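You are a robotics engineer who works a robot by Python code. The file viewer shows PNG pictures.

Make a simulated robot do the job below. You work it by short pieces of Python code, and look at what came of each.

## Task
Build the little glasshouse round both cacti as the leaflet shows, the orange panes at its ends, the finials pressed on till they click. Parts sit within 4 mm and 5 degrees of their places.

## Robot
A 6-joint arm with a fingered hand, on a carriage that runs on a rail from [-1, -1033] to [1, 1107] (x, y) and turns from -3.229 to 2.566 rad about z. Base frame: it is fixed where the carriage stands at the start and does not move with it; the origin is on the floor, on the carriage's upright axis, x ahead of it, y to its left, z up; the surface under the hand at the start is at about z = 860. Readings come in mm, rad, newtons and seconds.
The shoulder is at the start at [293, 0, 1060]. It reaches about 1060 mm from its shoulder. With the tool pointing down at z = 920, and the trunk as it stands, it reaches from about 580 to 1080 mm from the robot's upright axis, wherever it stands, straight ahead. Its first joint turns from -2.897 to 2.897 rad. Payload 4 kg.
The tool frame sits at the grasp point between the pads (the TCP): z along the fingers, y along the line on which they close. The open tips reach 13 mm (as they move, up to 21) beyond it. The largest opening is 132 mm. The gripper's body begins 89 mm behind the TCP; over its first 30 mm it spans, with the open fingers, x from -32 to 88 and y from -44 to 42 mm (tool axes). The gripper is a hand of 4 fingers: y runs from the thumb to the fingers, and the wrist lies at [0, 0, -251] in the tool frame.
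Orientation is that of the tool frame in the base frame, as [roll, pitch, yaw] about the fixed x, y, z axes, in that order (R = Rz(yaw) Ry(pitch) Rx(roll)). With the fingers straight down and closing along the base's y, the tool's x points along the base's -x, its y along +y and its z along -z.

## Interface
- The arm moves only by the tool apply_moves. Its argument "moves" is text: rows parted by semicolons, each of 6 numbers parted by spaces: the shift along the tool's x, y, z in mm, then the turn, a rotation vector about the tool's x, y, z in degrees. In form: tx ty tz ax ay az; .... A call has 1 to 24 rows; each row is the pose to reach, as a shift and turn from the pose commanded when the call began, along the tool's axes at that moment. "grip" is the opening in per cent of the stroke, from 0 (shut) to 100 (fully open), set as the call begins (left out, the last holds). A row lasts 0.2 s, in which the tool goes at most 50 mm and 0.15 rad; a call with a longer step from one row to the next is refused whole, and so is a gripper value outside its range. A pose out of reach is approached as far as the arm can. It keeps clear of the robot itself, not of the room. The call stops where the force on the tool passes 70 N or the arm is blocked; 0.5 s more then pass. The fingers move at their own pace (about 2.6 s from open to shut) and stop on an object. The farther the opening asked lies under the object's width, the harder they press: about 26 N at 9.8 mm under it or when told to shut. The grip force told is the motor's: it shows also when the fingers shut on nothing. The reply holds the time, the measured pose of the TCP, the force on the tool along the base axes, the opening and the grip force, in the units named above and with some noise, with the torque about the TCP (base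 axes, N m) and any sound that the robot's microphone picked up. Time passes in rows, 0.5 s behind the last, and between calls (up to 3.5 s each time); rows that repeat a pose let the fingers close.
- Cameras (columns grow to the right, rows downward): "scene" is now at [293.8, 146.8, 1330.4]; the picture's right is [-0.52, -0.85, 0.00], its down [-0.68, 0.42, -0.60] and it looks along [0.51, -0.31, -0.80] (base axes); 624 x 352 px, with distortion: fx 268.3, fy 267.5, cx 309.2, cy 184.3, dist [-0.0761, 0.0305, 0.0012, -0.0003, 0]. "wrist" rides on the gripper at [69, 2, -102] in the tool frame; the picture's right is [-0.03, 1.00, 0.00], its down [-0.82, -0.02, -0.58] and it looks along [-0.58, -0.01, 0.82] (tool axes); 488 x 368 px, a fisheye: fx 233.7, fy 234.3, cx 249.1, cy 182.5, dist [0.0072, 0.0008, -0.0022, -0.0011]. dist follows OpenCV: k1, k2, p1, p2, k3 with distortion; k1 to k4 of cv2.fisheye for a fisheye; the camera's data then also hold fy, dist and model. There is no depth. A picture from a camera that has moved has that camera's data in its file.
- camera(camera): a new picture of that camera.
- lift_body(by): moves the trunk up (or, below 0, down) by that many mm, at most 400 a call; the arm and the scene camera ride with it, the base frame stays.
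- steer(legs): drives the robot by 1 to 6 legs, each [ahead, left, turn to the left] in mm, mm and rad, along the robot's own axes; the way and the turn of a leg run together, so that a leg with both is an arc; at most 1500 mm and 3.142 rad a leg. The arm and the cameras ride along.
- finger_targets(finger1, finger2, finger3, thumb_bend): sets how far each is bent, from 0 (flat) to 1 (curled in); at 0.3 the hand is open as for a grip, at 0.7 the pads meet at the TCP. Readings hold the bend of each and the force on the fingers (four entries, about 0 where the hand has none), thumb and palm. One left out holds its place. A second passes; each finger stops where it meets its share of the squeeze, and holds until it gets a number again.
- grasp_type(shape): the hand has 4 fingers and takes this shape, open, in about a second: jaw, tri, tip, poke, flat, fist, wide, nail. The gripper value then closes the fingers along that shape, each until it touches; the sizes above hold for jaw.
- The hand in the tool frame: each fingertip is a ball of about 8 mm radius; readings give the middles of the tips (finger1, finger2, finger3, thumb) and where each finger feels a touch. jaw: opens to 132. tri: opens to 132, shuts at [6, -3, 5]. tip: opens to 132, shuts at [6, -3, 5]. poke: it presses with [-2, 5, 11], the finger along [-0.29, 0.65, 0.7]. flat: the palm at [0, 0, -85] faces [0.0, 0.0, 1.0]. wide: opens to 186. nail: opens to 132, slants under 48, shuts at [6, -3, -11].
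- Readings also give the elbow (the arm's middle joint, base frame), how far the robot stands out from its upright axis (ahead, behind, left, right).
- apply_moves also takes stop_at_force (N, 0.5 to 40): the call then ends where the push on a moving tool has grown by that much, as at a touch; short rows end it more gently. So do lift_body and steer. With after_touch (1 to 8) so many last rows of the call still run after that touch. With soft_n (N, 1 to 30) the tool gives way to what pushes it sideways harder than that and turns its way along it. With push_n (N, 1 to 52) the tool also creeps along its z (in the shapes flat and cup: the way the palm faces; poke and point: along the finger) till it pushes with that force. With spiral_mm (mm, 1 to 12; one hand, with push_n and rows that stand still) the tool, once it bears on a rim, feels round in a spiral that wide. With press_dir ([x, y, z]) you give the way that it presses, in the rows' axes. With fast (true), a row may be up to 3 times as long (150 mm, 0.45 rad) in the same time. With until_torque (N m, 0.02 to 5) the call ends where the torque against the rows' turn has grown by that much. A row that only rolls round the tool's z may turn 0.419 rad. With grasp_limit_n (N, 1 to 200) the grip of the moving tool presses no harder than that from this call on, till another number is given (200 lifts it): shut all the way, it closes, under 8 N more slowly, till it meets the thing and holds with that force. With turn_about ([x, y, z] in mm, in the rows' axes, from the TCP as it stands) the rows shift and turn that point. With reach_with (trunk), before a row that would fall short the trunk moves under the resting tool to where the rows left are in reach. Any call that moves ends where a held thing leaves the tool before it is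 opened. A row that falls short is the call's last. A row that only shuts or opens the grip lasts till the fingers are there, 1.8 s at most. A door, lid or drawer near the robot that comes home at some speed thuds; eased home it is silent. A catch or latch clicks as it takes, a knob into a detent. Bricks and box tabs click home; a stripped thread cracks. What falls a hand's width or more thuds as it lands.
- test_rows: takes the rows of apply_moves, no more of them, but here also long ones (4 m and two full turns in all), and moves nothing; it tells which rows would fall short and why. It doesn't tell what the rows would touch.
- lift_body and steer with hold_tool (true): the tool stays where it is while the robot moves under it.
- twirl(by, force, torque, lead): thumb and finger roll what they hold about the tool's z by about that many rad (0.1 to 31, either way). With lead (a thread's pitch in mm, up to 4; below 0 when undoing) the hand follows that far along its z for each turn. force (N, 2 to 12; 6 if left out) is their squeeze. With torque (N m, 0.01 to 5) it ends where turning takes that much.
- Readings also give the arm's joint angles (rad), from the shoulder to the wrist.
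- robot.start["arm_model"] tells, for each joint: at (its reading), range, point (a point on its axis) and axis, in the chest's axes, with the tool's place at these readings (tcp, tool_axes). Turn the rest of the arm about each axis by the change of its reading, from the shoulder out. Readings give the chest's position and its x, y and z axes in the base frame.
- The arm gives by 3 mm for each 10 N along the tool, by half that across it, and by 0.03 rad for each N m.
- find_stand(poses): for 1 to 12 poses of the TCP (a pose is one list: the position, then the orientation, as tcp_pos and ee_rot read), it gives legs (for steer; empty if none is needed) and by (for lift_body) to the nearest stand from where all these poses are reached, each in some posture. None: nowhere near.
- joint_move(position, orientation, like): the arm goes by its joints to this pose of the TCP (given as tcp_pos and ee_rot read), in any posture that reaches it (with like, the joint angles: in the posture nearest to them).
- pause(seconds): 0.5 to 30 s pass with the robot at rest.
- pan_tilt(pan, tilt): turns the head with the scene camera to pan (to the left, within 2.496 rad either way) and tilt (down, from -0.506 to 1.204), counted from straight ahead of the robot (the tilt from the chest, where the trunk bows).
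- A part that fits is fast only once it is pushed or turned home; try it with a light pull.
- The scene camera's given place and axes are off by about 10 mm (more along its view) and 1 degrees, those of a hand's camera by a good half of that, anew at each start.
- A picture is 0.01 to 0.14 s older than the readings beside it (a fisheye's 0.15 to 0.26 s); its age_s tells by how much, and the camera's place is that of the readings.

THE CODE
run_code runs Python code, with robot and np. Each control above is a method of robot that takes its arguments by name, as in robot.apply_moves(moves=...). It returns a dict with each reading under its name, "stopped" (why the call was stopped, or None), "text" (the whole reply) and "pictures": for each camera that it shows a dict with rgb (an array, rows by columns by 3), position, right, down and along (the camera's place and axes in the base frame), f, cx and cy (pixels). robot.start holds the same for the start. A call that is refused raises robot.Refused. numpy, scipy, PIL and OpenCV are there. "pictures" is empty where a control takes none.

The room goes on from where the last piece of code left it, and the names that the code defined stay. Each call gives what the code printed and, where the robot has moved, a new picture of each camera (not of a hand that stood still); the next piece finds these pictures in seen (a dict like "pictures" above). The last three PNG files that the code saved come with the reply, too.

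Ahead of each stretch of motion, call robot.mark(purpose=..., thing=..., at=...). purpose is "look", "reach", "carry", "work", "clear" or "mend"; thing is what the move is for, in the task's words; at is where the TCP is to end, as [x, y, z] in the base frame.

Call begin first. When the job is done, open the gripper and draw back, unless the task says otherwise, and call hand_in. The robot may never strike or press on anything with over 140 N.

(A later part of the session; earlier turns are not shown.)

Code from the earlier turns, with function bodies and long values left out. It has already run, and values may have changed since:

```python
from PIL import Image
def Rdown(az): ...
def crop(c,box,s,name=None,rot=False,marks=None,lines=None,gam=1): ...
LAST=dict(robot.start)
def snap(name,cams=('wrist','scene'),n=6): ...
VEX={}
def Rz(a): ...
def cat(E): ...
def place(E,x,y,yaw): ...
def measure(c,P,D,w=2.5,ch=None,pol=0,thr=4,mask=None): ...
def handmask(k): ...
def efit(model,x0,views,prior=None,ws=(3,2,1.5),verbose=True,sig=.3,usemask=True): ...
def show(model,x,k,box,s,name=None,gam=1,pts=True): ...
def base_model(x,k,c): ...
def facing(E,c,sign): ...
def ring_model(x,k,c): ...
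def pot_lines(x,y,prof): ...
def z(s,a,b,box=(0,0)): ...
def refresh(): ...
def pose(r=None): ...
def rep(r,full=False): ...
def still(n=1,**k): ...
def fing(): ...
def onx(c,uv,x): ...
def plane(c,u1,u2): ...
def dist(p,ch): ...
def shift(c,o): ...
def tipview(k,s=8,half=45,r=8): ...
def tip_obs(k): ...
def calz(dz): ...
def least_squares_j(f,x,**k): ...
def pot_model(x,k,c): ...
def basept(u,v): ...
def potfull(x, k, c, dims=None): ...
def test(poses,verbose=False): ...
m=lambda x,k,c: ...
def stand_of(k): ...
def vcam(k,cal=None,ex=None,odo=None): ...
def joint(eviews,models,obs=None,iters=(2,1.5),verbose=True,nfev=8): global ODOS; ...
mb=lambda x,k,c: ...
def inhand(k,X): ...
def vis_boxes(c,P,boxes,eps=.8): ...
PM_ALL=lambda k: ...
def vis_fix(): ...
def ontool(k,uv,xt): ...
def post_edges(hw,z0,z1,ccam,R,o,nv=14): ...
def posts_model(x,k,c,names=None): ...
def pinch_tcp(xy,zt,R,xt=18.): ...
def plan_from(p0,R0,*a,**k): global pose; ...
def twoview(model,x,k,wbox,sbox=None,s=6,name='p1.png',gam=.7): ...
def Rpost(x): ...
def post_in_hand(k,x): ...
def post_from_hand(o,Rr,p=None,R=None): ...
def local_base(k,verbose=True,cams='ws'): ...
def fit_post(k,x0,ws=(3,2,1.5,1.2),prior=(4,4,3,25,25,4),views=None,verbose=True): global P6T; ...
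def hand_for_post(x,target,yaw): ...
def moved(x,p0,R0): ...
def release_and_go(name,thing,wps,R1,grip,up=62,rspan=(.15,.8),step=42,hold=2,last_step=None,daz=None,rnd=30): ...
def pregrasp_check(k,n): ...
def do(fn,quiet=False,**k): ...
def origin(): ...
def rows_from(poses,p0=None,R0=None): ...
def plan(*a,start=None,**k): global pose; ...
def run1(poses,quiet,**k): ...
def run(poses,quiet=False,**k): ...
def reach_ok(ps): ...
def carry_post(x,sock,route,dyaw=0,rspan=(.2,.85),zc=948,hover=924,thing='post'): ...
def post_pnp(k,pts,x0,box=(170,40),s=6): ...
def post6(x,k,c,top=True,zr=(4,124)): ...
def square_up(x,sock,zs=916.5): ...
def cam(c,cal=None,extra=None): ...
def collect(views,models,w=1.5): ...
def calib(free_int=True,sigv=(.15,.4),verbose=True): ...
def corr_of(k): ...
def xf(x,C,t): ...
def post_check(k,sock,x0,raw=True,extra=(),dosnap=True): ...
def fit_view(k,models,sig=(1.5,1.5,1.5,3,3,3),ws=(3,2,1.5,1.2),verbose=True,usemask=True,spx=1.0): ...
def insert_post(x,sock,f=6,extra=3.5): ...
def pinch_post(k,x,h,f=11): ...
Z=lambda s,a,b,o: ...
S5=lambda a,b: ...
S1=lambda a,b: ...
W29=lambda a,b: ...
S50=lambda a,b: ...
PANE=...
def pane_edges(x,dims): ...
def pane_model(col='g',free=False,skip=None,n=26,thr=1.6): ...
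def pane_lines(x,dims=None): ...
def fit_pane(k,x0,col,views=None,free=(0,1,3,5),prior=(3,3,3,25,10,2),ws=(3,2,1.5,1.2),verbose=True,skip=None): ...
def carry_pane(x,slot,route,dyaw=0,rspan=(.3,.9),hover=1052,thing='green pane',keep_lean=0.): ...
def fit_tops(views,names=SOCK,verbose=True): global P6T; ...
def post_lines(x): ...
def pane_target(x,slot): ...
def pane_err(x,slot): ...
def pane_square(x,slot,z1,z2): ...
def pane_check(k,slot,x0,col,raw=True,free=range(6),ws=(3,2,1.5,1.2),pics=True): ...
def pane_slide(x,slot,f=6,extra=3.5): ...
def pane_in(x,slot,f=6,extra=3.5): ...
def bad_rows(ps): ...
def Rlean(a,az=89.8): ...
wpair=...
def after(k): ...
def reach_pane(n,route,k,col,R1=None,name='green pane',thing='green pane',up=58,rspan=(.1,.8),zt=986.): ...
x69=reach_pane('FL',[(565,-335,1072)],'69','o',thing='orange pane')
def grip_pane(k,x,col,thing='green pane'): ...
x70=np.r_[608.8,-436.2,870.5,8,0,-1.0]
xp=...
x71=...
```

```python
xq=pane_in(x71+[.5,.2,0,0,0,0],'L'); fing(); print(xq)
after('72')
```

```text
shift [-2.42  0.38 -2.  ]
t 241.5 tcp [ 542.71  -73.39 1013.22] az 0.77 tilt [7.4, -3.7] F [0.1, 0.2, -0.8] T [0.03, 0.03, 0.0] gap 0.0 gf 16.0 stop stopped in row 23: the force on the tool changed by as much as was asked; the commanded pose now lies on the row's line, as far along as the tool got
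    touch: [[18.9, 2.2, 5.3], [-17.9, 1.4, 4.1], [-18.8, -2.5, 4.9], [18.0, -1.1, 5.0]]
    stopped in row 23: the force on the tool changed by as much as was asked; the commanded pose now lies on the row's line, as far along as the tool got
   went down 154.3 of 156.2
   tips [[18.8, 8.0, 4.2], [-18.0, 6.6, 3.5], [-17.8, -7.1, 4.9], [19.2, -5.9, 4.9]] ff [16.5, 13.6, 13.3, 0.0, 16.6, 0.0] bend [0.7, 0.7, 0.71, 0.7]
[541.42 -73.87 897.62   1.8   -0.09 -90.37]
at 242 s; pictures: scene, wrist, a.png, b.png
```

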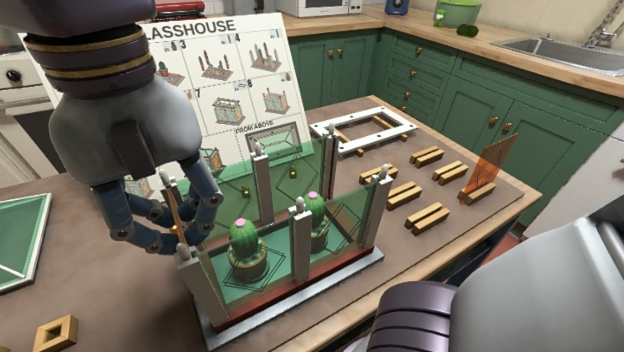

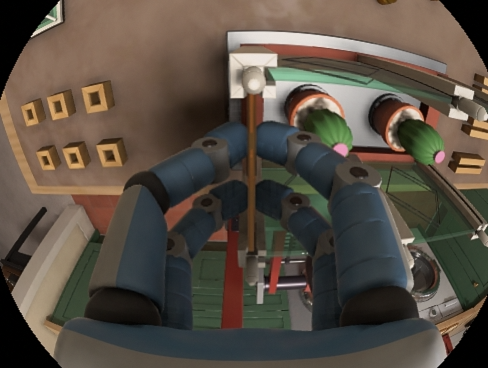

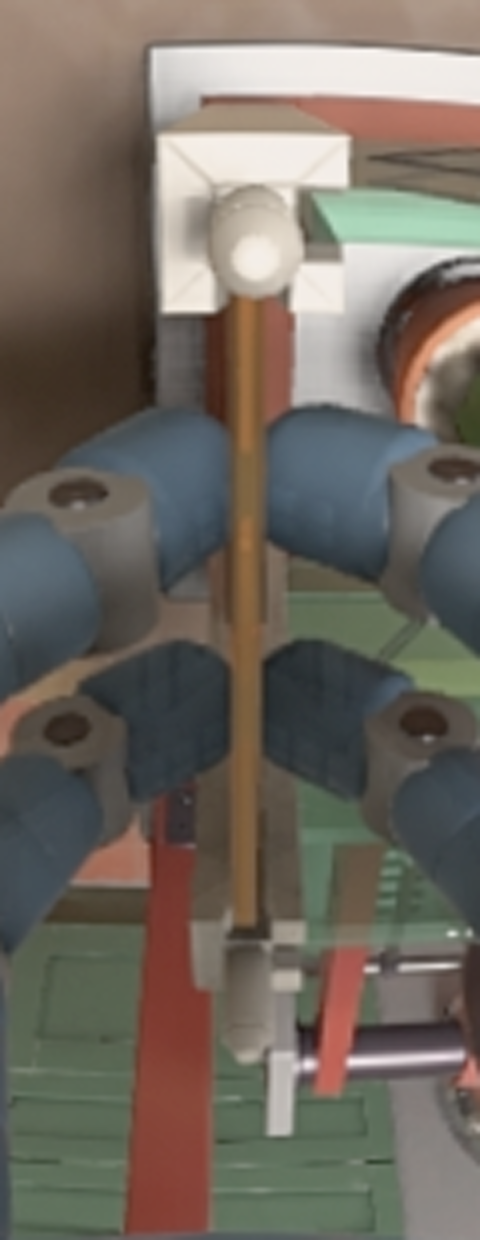

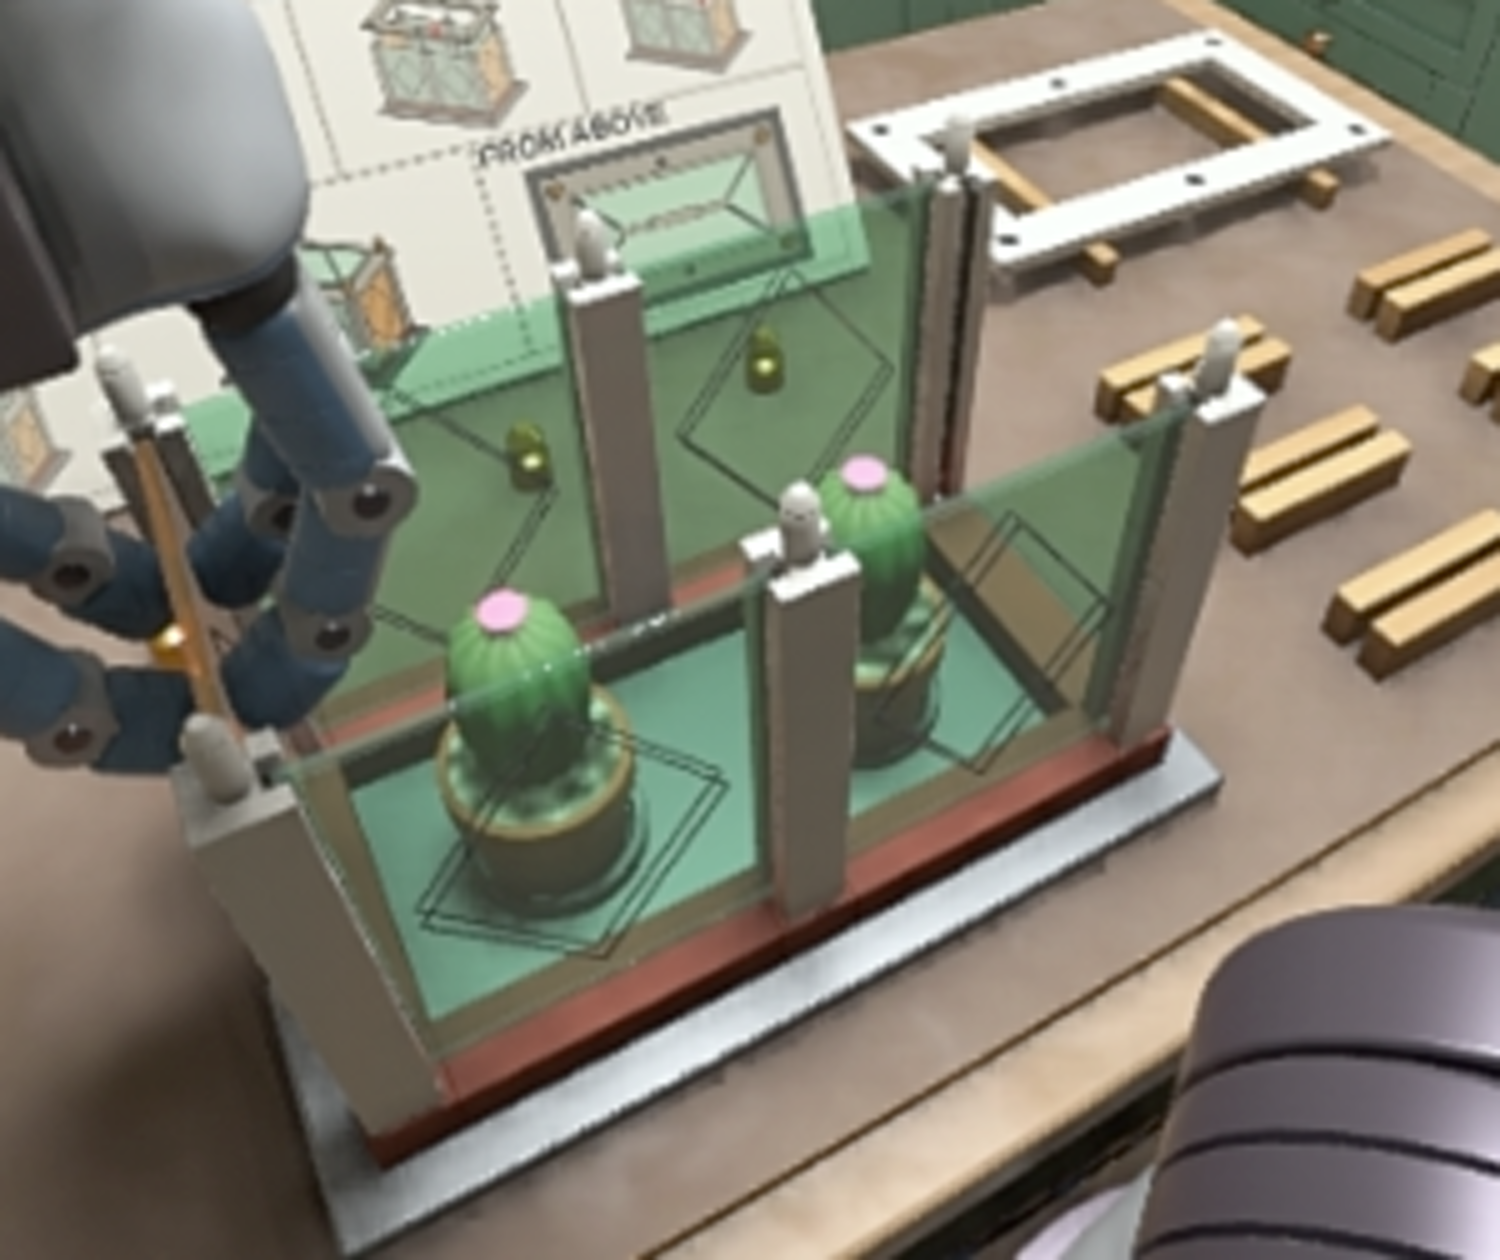

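```python
PANE['NR']=[479.2,-580.]
R=Rdown(89.8)
print([ (m,test([(np.array([545.,-400,1070]),R),(np.array([530.,-560,1060]),R),(np.r_[PANE['NR'][0]-m,-580,1040],R),(np.r_[PANE['NR'][0]-m,-580,986],R)])[:5]) for m in (0,5,10,20)])
x73=reach_pane('NR',[(545,-400,1072),(522,-525,1060)],'73','o',name='orange pane',thing='orange pane',rspan=(.05,.6))
```

```text
[(0, 'every'), (5, 'every'), (10, 'every'), (20, 'every')]
t 248.2 tcp [ 477.39 -580.09  983.83] az 90.02 tilt [-0.1, 7.4] F [0.7, -0.3, -0.1] T [-0.02, 0.0, -0.03] gap 37.6 gf 0.1 stop None
    mean force: [-0.08, -0.14, -0.29]
fit [ 477.37 -579.59   51.61   -0.29] 
 sd [0.12 0.15 1.06 0.07] n 82 med px 0.22
   pane [ 477.37 -579.59  870.     51.61    0.     -0.29] hand [ 477.39 -580.09  983.83]
at 248 s; pictures: scene, wrist, a.png
```

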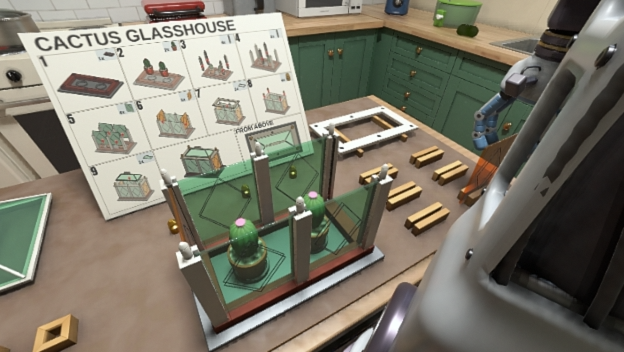

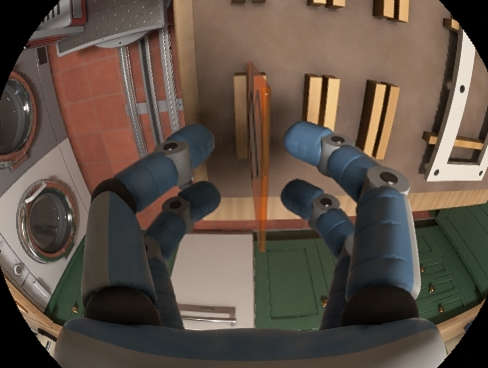

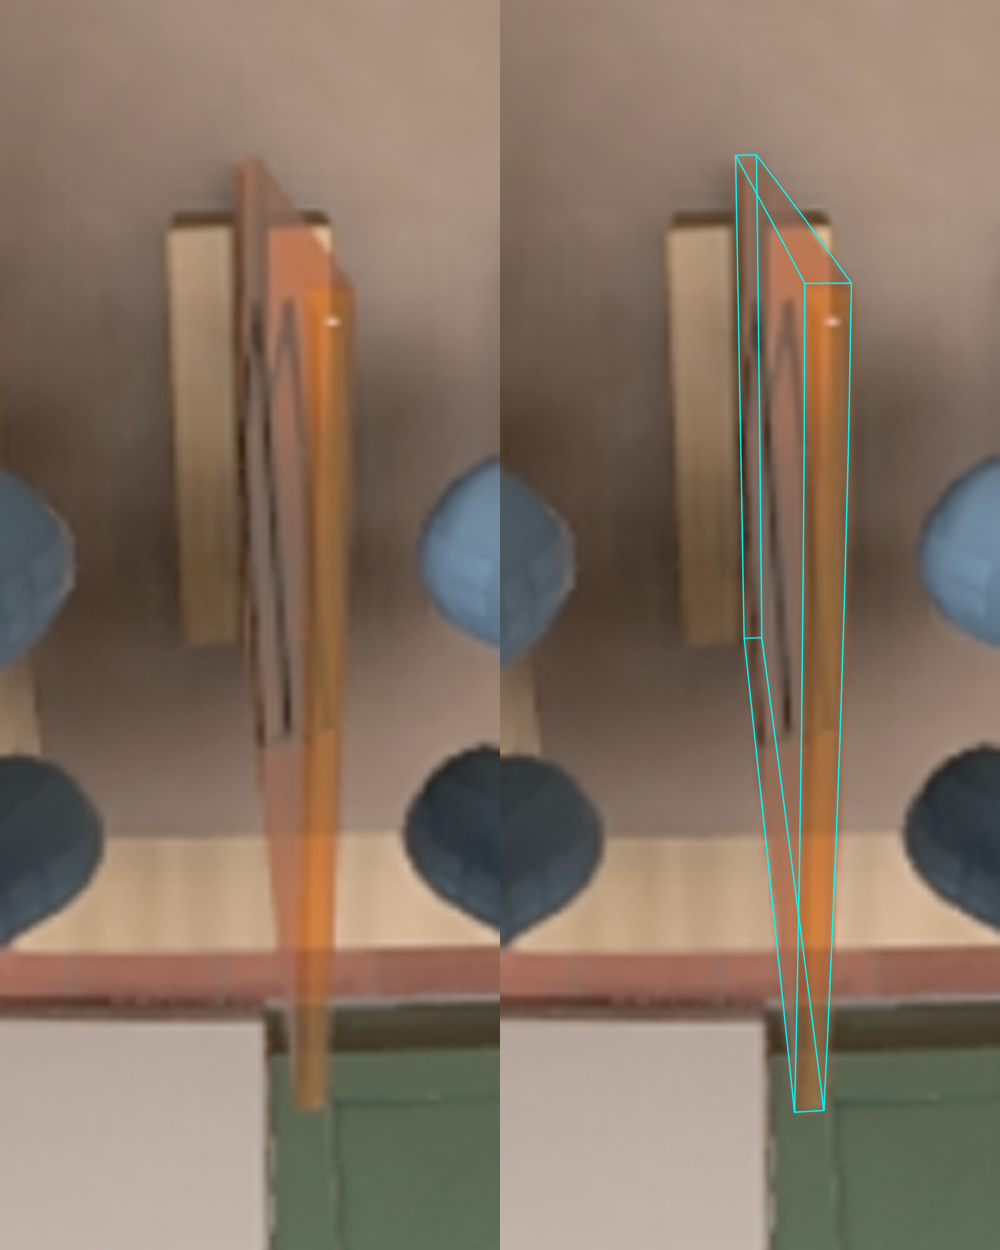

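```python
x74=grip_pane('74',x73+[.3,-.3,0,0,0,0],'o','orange pane')
```

```text
t 252.2 tcp [ 480.12 -579.89  983.56] az 89.96 tilt [0.0, 7.1] F [0.0, 0.5, -0.4] T [0.04, 0.0, -0.02] gap 0.6 gf 16.0 stop None
    mean force: [-0.13, 0.04, 0.19]
    touch: [[18.6, 3.7, 4.7], [-18.4, 3.0, 4.2], [-17.8, -0.8, 4.1], [19.2, -1.3, 5.2]]
   tips [[18.3, 8.0, 5.3], [-17.8, 8.1, 4.1], [-18.3, -6.6, 3.5], [18.8, -6.9, 5.2]] ff [15.3, 12.9, 13.1, 0.0, 15.3, 0.1] bend [0.7, 0.7, 0.71, 0.71]
fit [ 480.48 -581.25    0.13    0.54] 
 sd [0.08 0.18 1.09 0.07] n 67 med px 0.17
   pane [ 480.48 -581.25  870.5     0.13    0.      0.54]
at 252 s; pictures: scene, wrist, a.png
```

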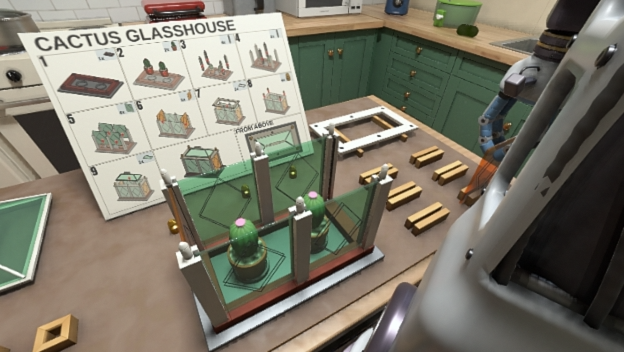

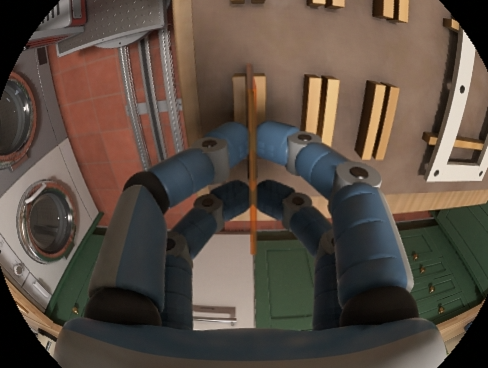

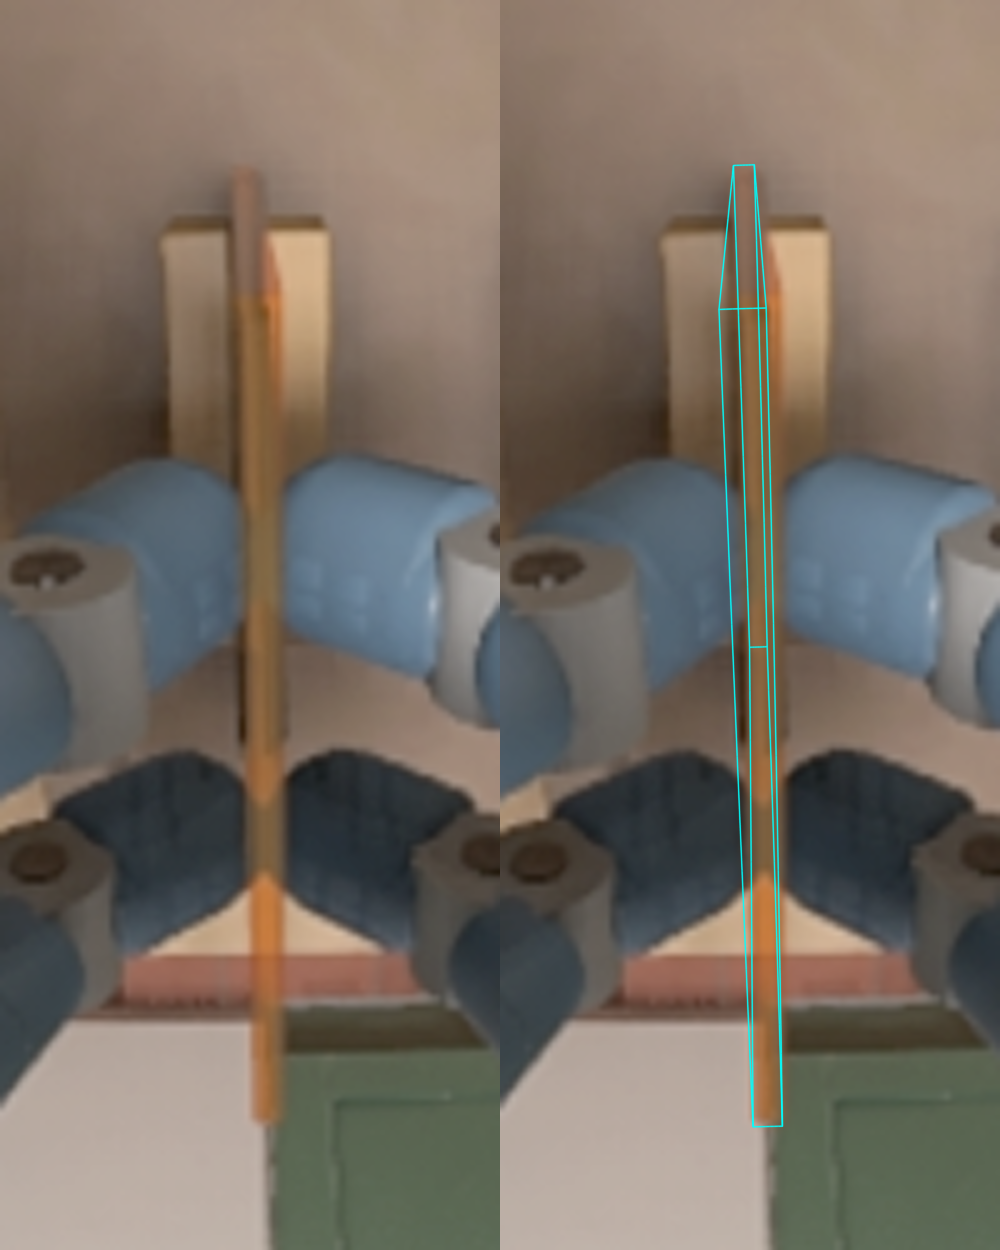

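```python
x74=np.r_[479.9,-580.3,870.5,10,0,-.3]
xp=carry_pane(x74,'R',[(487,-578,930),(537,-520,1005),(546,-395,1059)],dyaw=-90,rspan=(.08,.92),thing='orange pane',hover=1053)
print(xp)
if xp is not None: x75=pane_check('75','R',xp,'o',ws=(4,3,2,1.5,1.2))
```

```text
rows 19
t 256.1 tcp [ 541.67 -294.61 1166.9 ] az 0.08 tilt [4.8, -14.6] F [0.4, 1.0, -0.3] T [-0.03, 0.0, -0.01] gap 0.5 gf 15.8 stop None
    mean force: [0.04, 0.33, -1.35]
    touch: [[17.8, 2.9, 4.6], [-17.3, 2.9, 4.1], [-18.5, -1.4, 4.8], [19.7, -0.8, 3.8]]
   tips [[18.3, 8.0, 5.3], [-17.8, 8.1, 4.1], [-18.5, -5.5, 4.8], [18.6, -5.5, 4.4]] ff [16.5, 11.9, 11.9, 0.1, 16.6, 0.1] bend [0.7, 0.7, 0.71, 0.71]
[ 541.   -296.04 1053.85    2.36    4.59  -90.19]
   view w75 dpos [0.31 1.21 0.36] drot [ 1.71 -0.38 -0.92] n 146 med 0.19
fit [ 540.44 -294.83 1051.95    8.21    4.13  -90.15] 
 sd [0.22 0.13 0.17 2.17 0.93 0.08] n 132 med px 0.10
   pane [ 540.44 -294.83 1051.95    8.21    4.13  -90.15] err [-1.01  0.82] yaw err 0.05
at 256 s; pictures: scene, wrist, a.png, b.png
```

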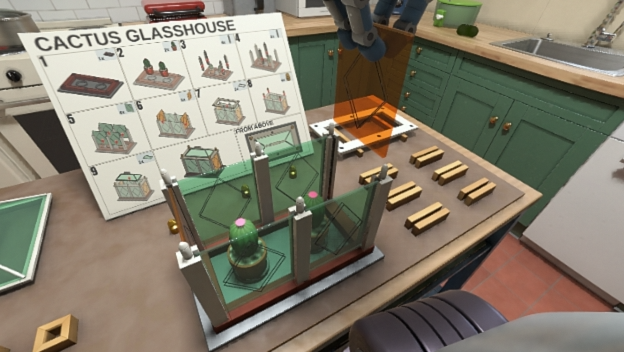

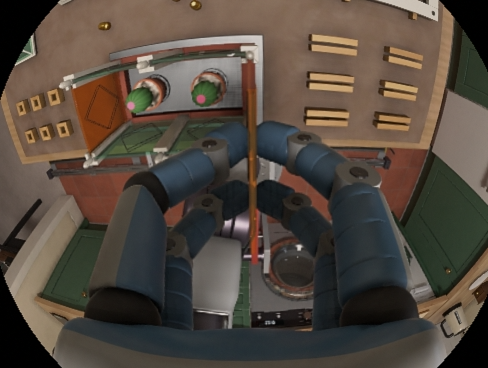

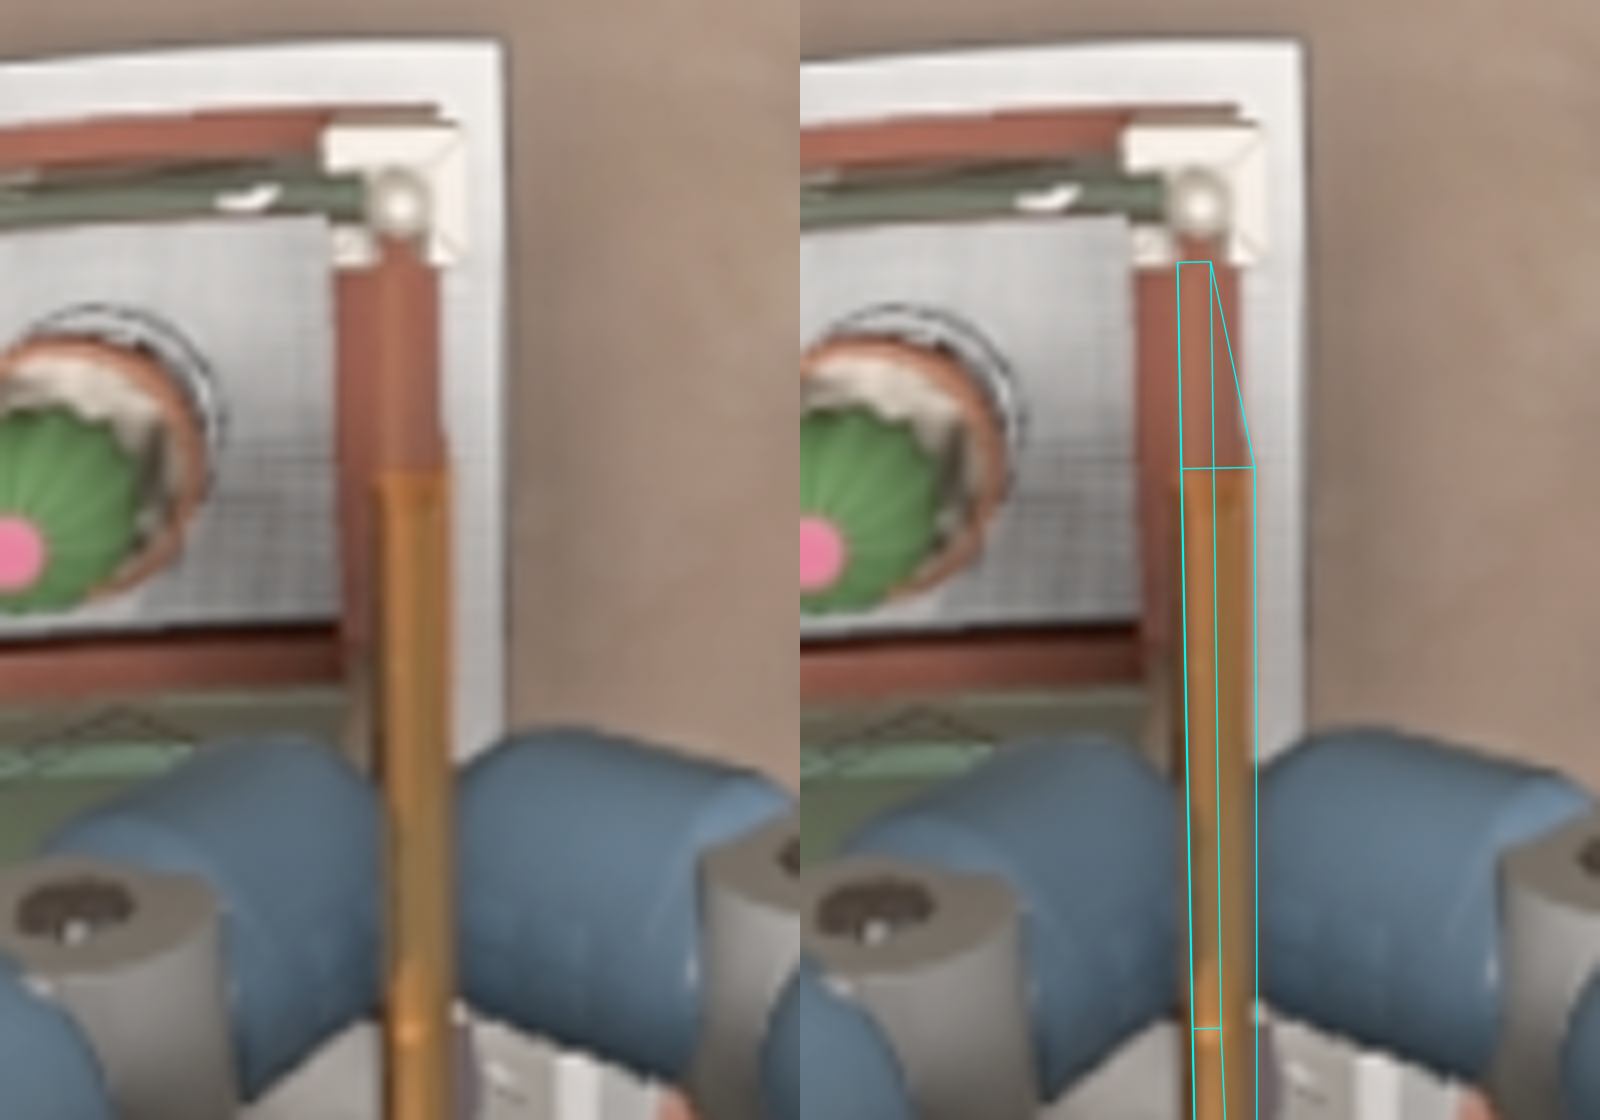

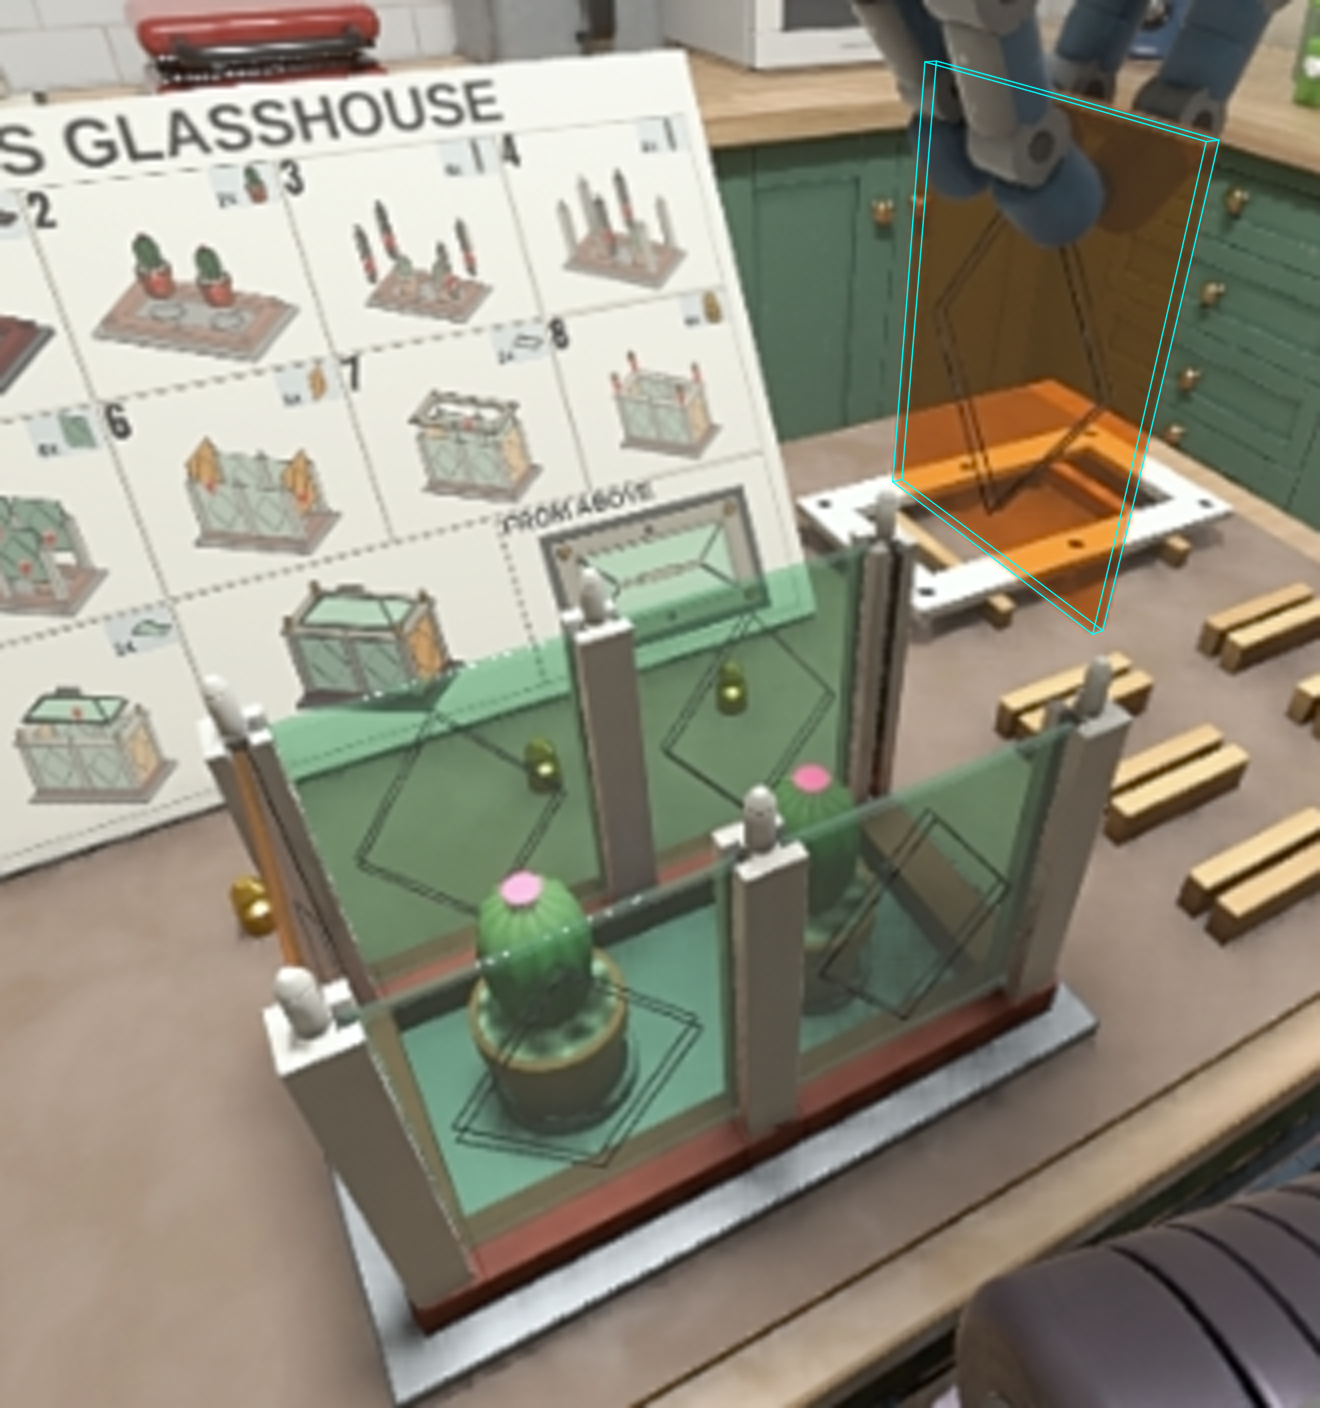

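```python
xq=pane_in(x75,'R'); fing(); print(xq)
after('76')
```

```text
shift [ 0.06 -1.29 -1.99]
t 263.5 tcp [ 541.89 -296.46 1012.84] az 0.15 tilt [12.7, -11.5] F [-0.7, 0.7, 0.9] T [0.0, 0.06, 0.03] gap 0.0 gf 15.5 stop stopped in row 23: the force on the tool changed by as much as was asked; the commanded pose now lies on the row's line, as far along as the tool got
    touch: [[18.1, 2.7, 4.3], [-18.3, 3.8, 4.5], [-18.8, -0.9, 5.0], [19.0, -0.9, 4.5]]
    stopped in row 23: the force on the tool changed by as much as was asked; the commanded pose now lies on the row's line, as far along as the tool got
   went down 154.1 of 156.2
   tips [[18.5, 8.0, 4.3], [-17.6, 8.3, 5.8], [-18.5, -5.5, 4.8], [19.3, -5.0, 3.6]] ff [19.1, 11.6, 11.5, 0.0, 19.2, 0.0] bend [0.7, 0.7, 0.71, 0.71]
[ 541.57 -296.33  897.89    0.28    1.07  -90.09]
at 264 s; pictures: scene, wrist, a.png, b.png
```

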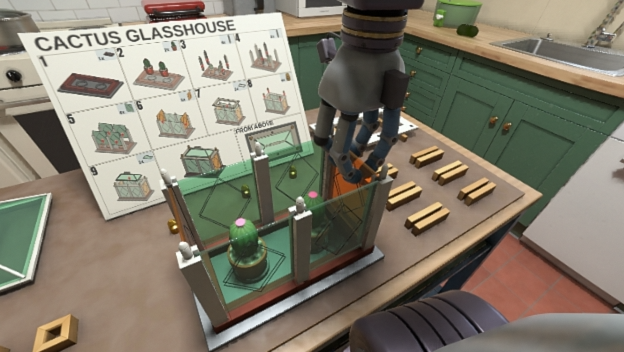

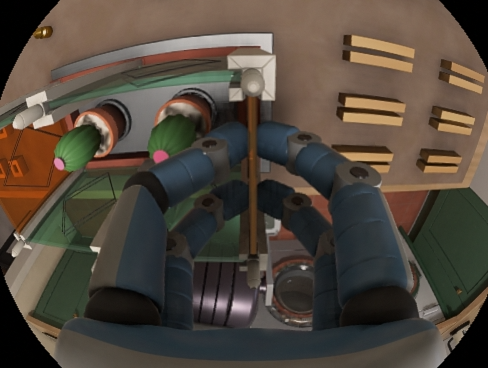

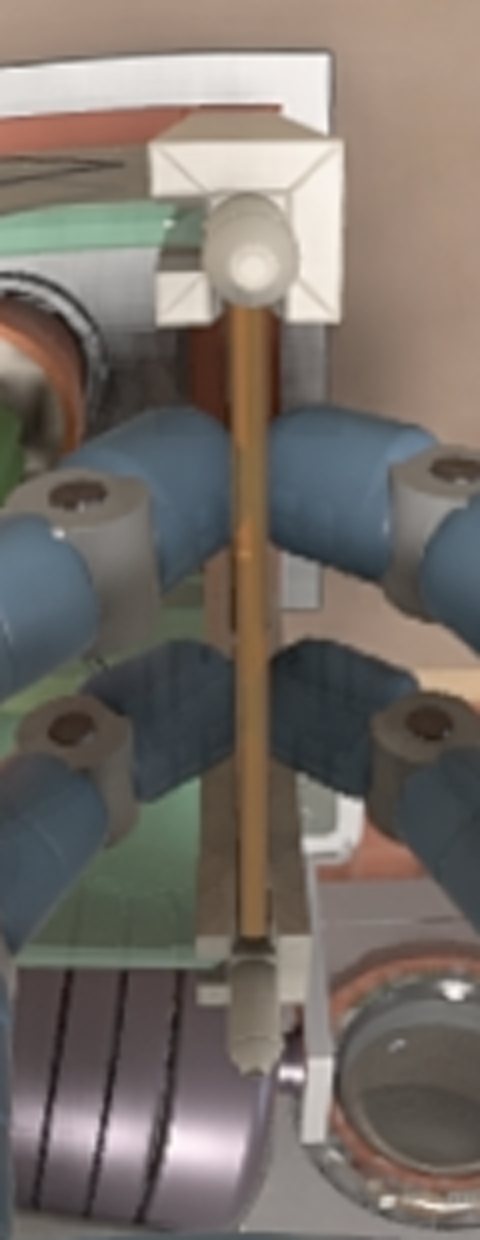

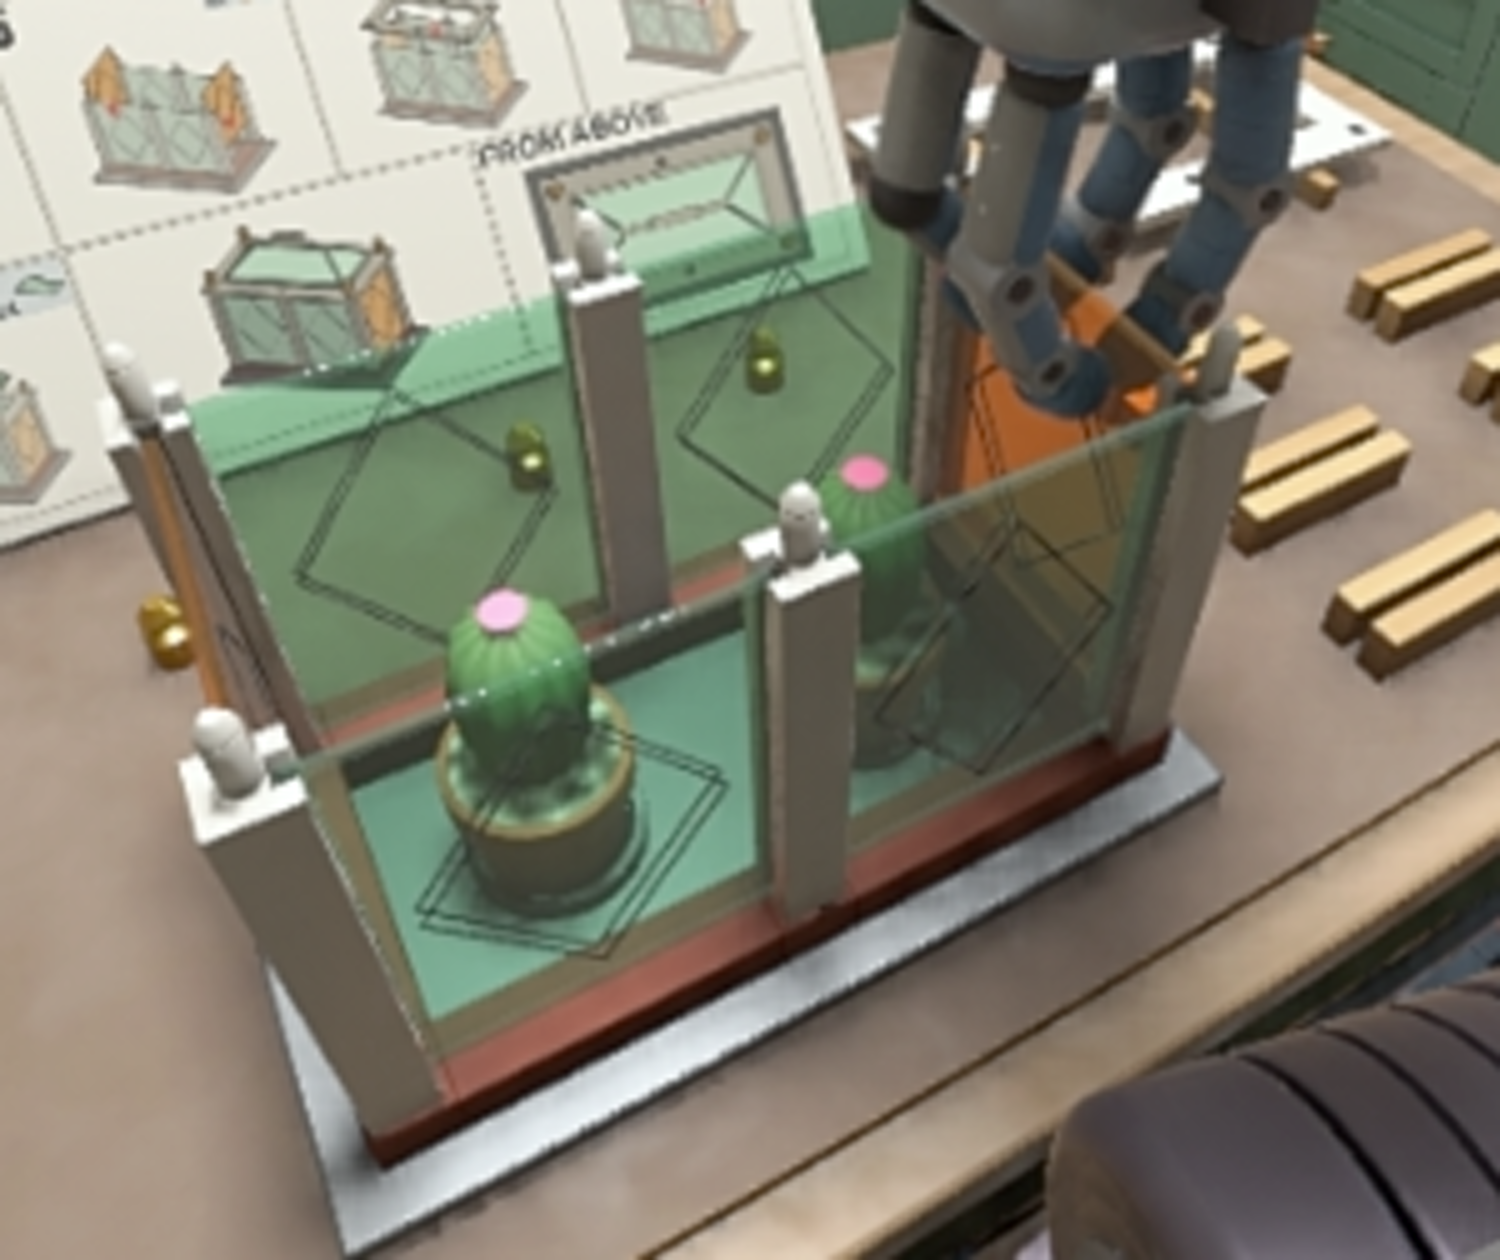

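```python
crop(vcam('s71'),(300,95,430,170),13,'a.png',gam=.9)
a=crop(vcam('w57'),(315,0,488,200),6,gam=.9); b=crop(vcam('w70'),(310,70,483,270),6,gam=.9); Image.fromarray(np.hstack([a,b])[:,:2000]).save('b.png')
crop(vcam('w62'),(400,100,488,290),9,'c.png',gam=.8)
```

```text
at 264 s; pictures: a.png, b.png, c.png
```

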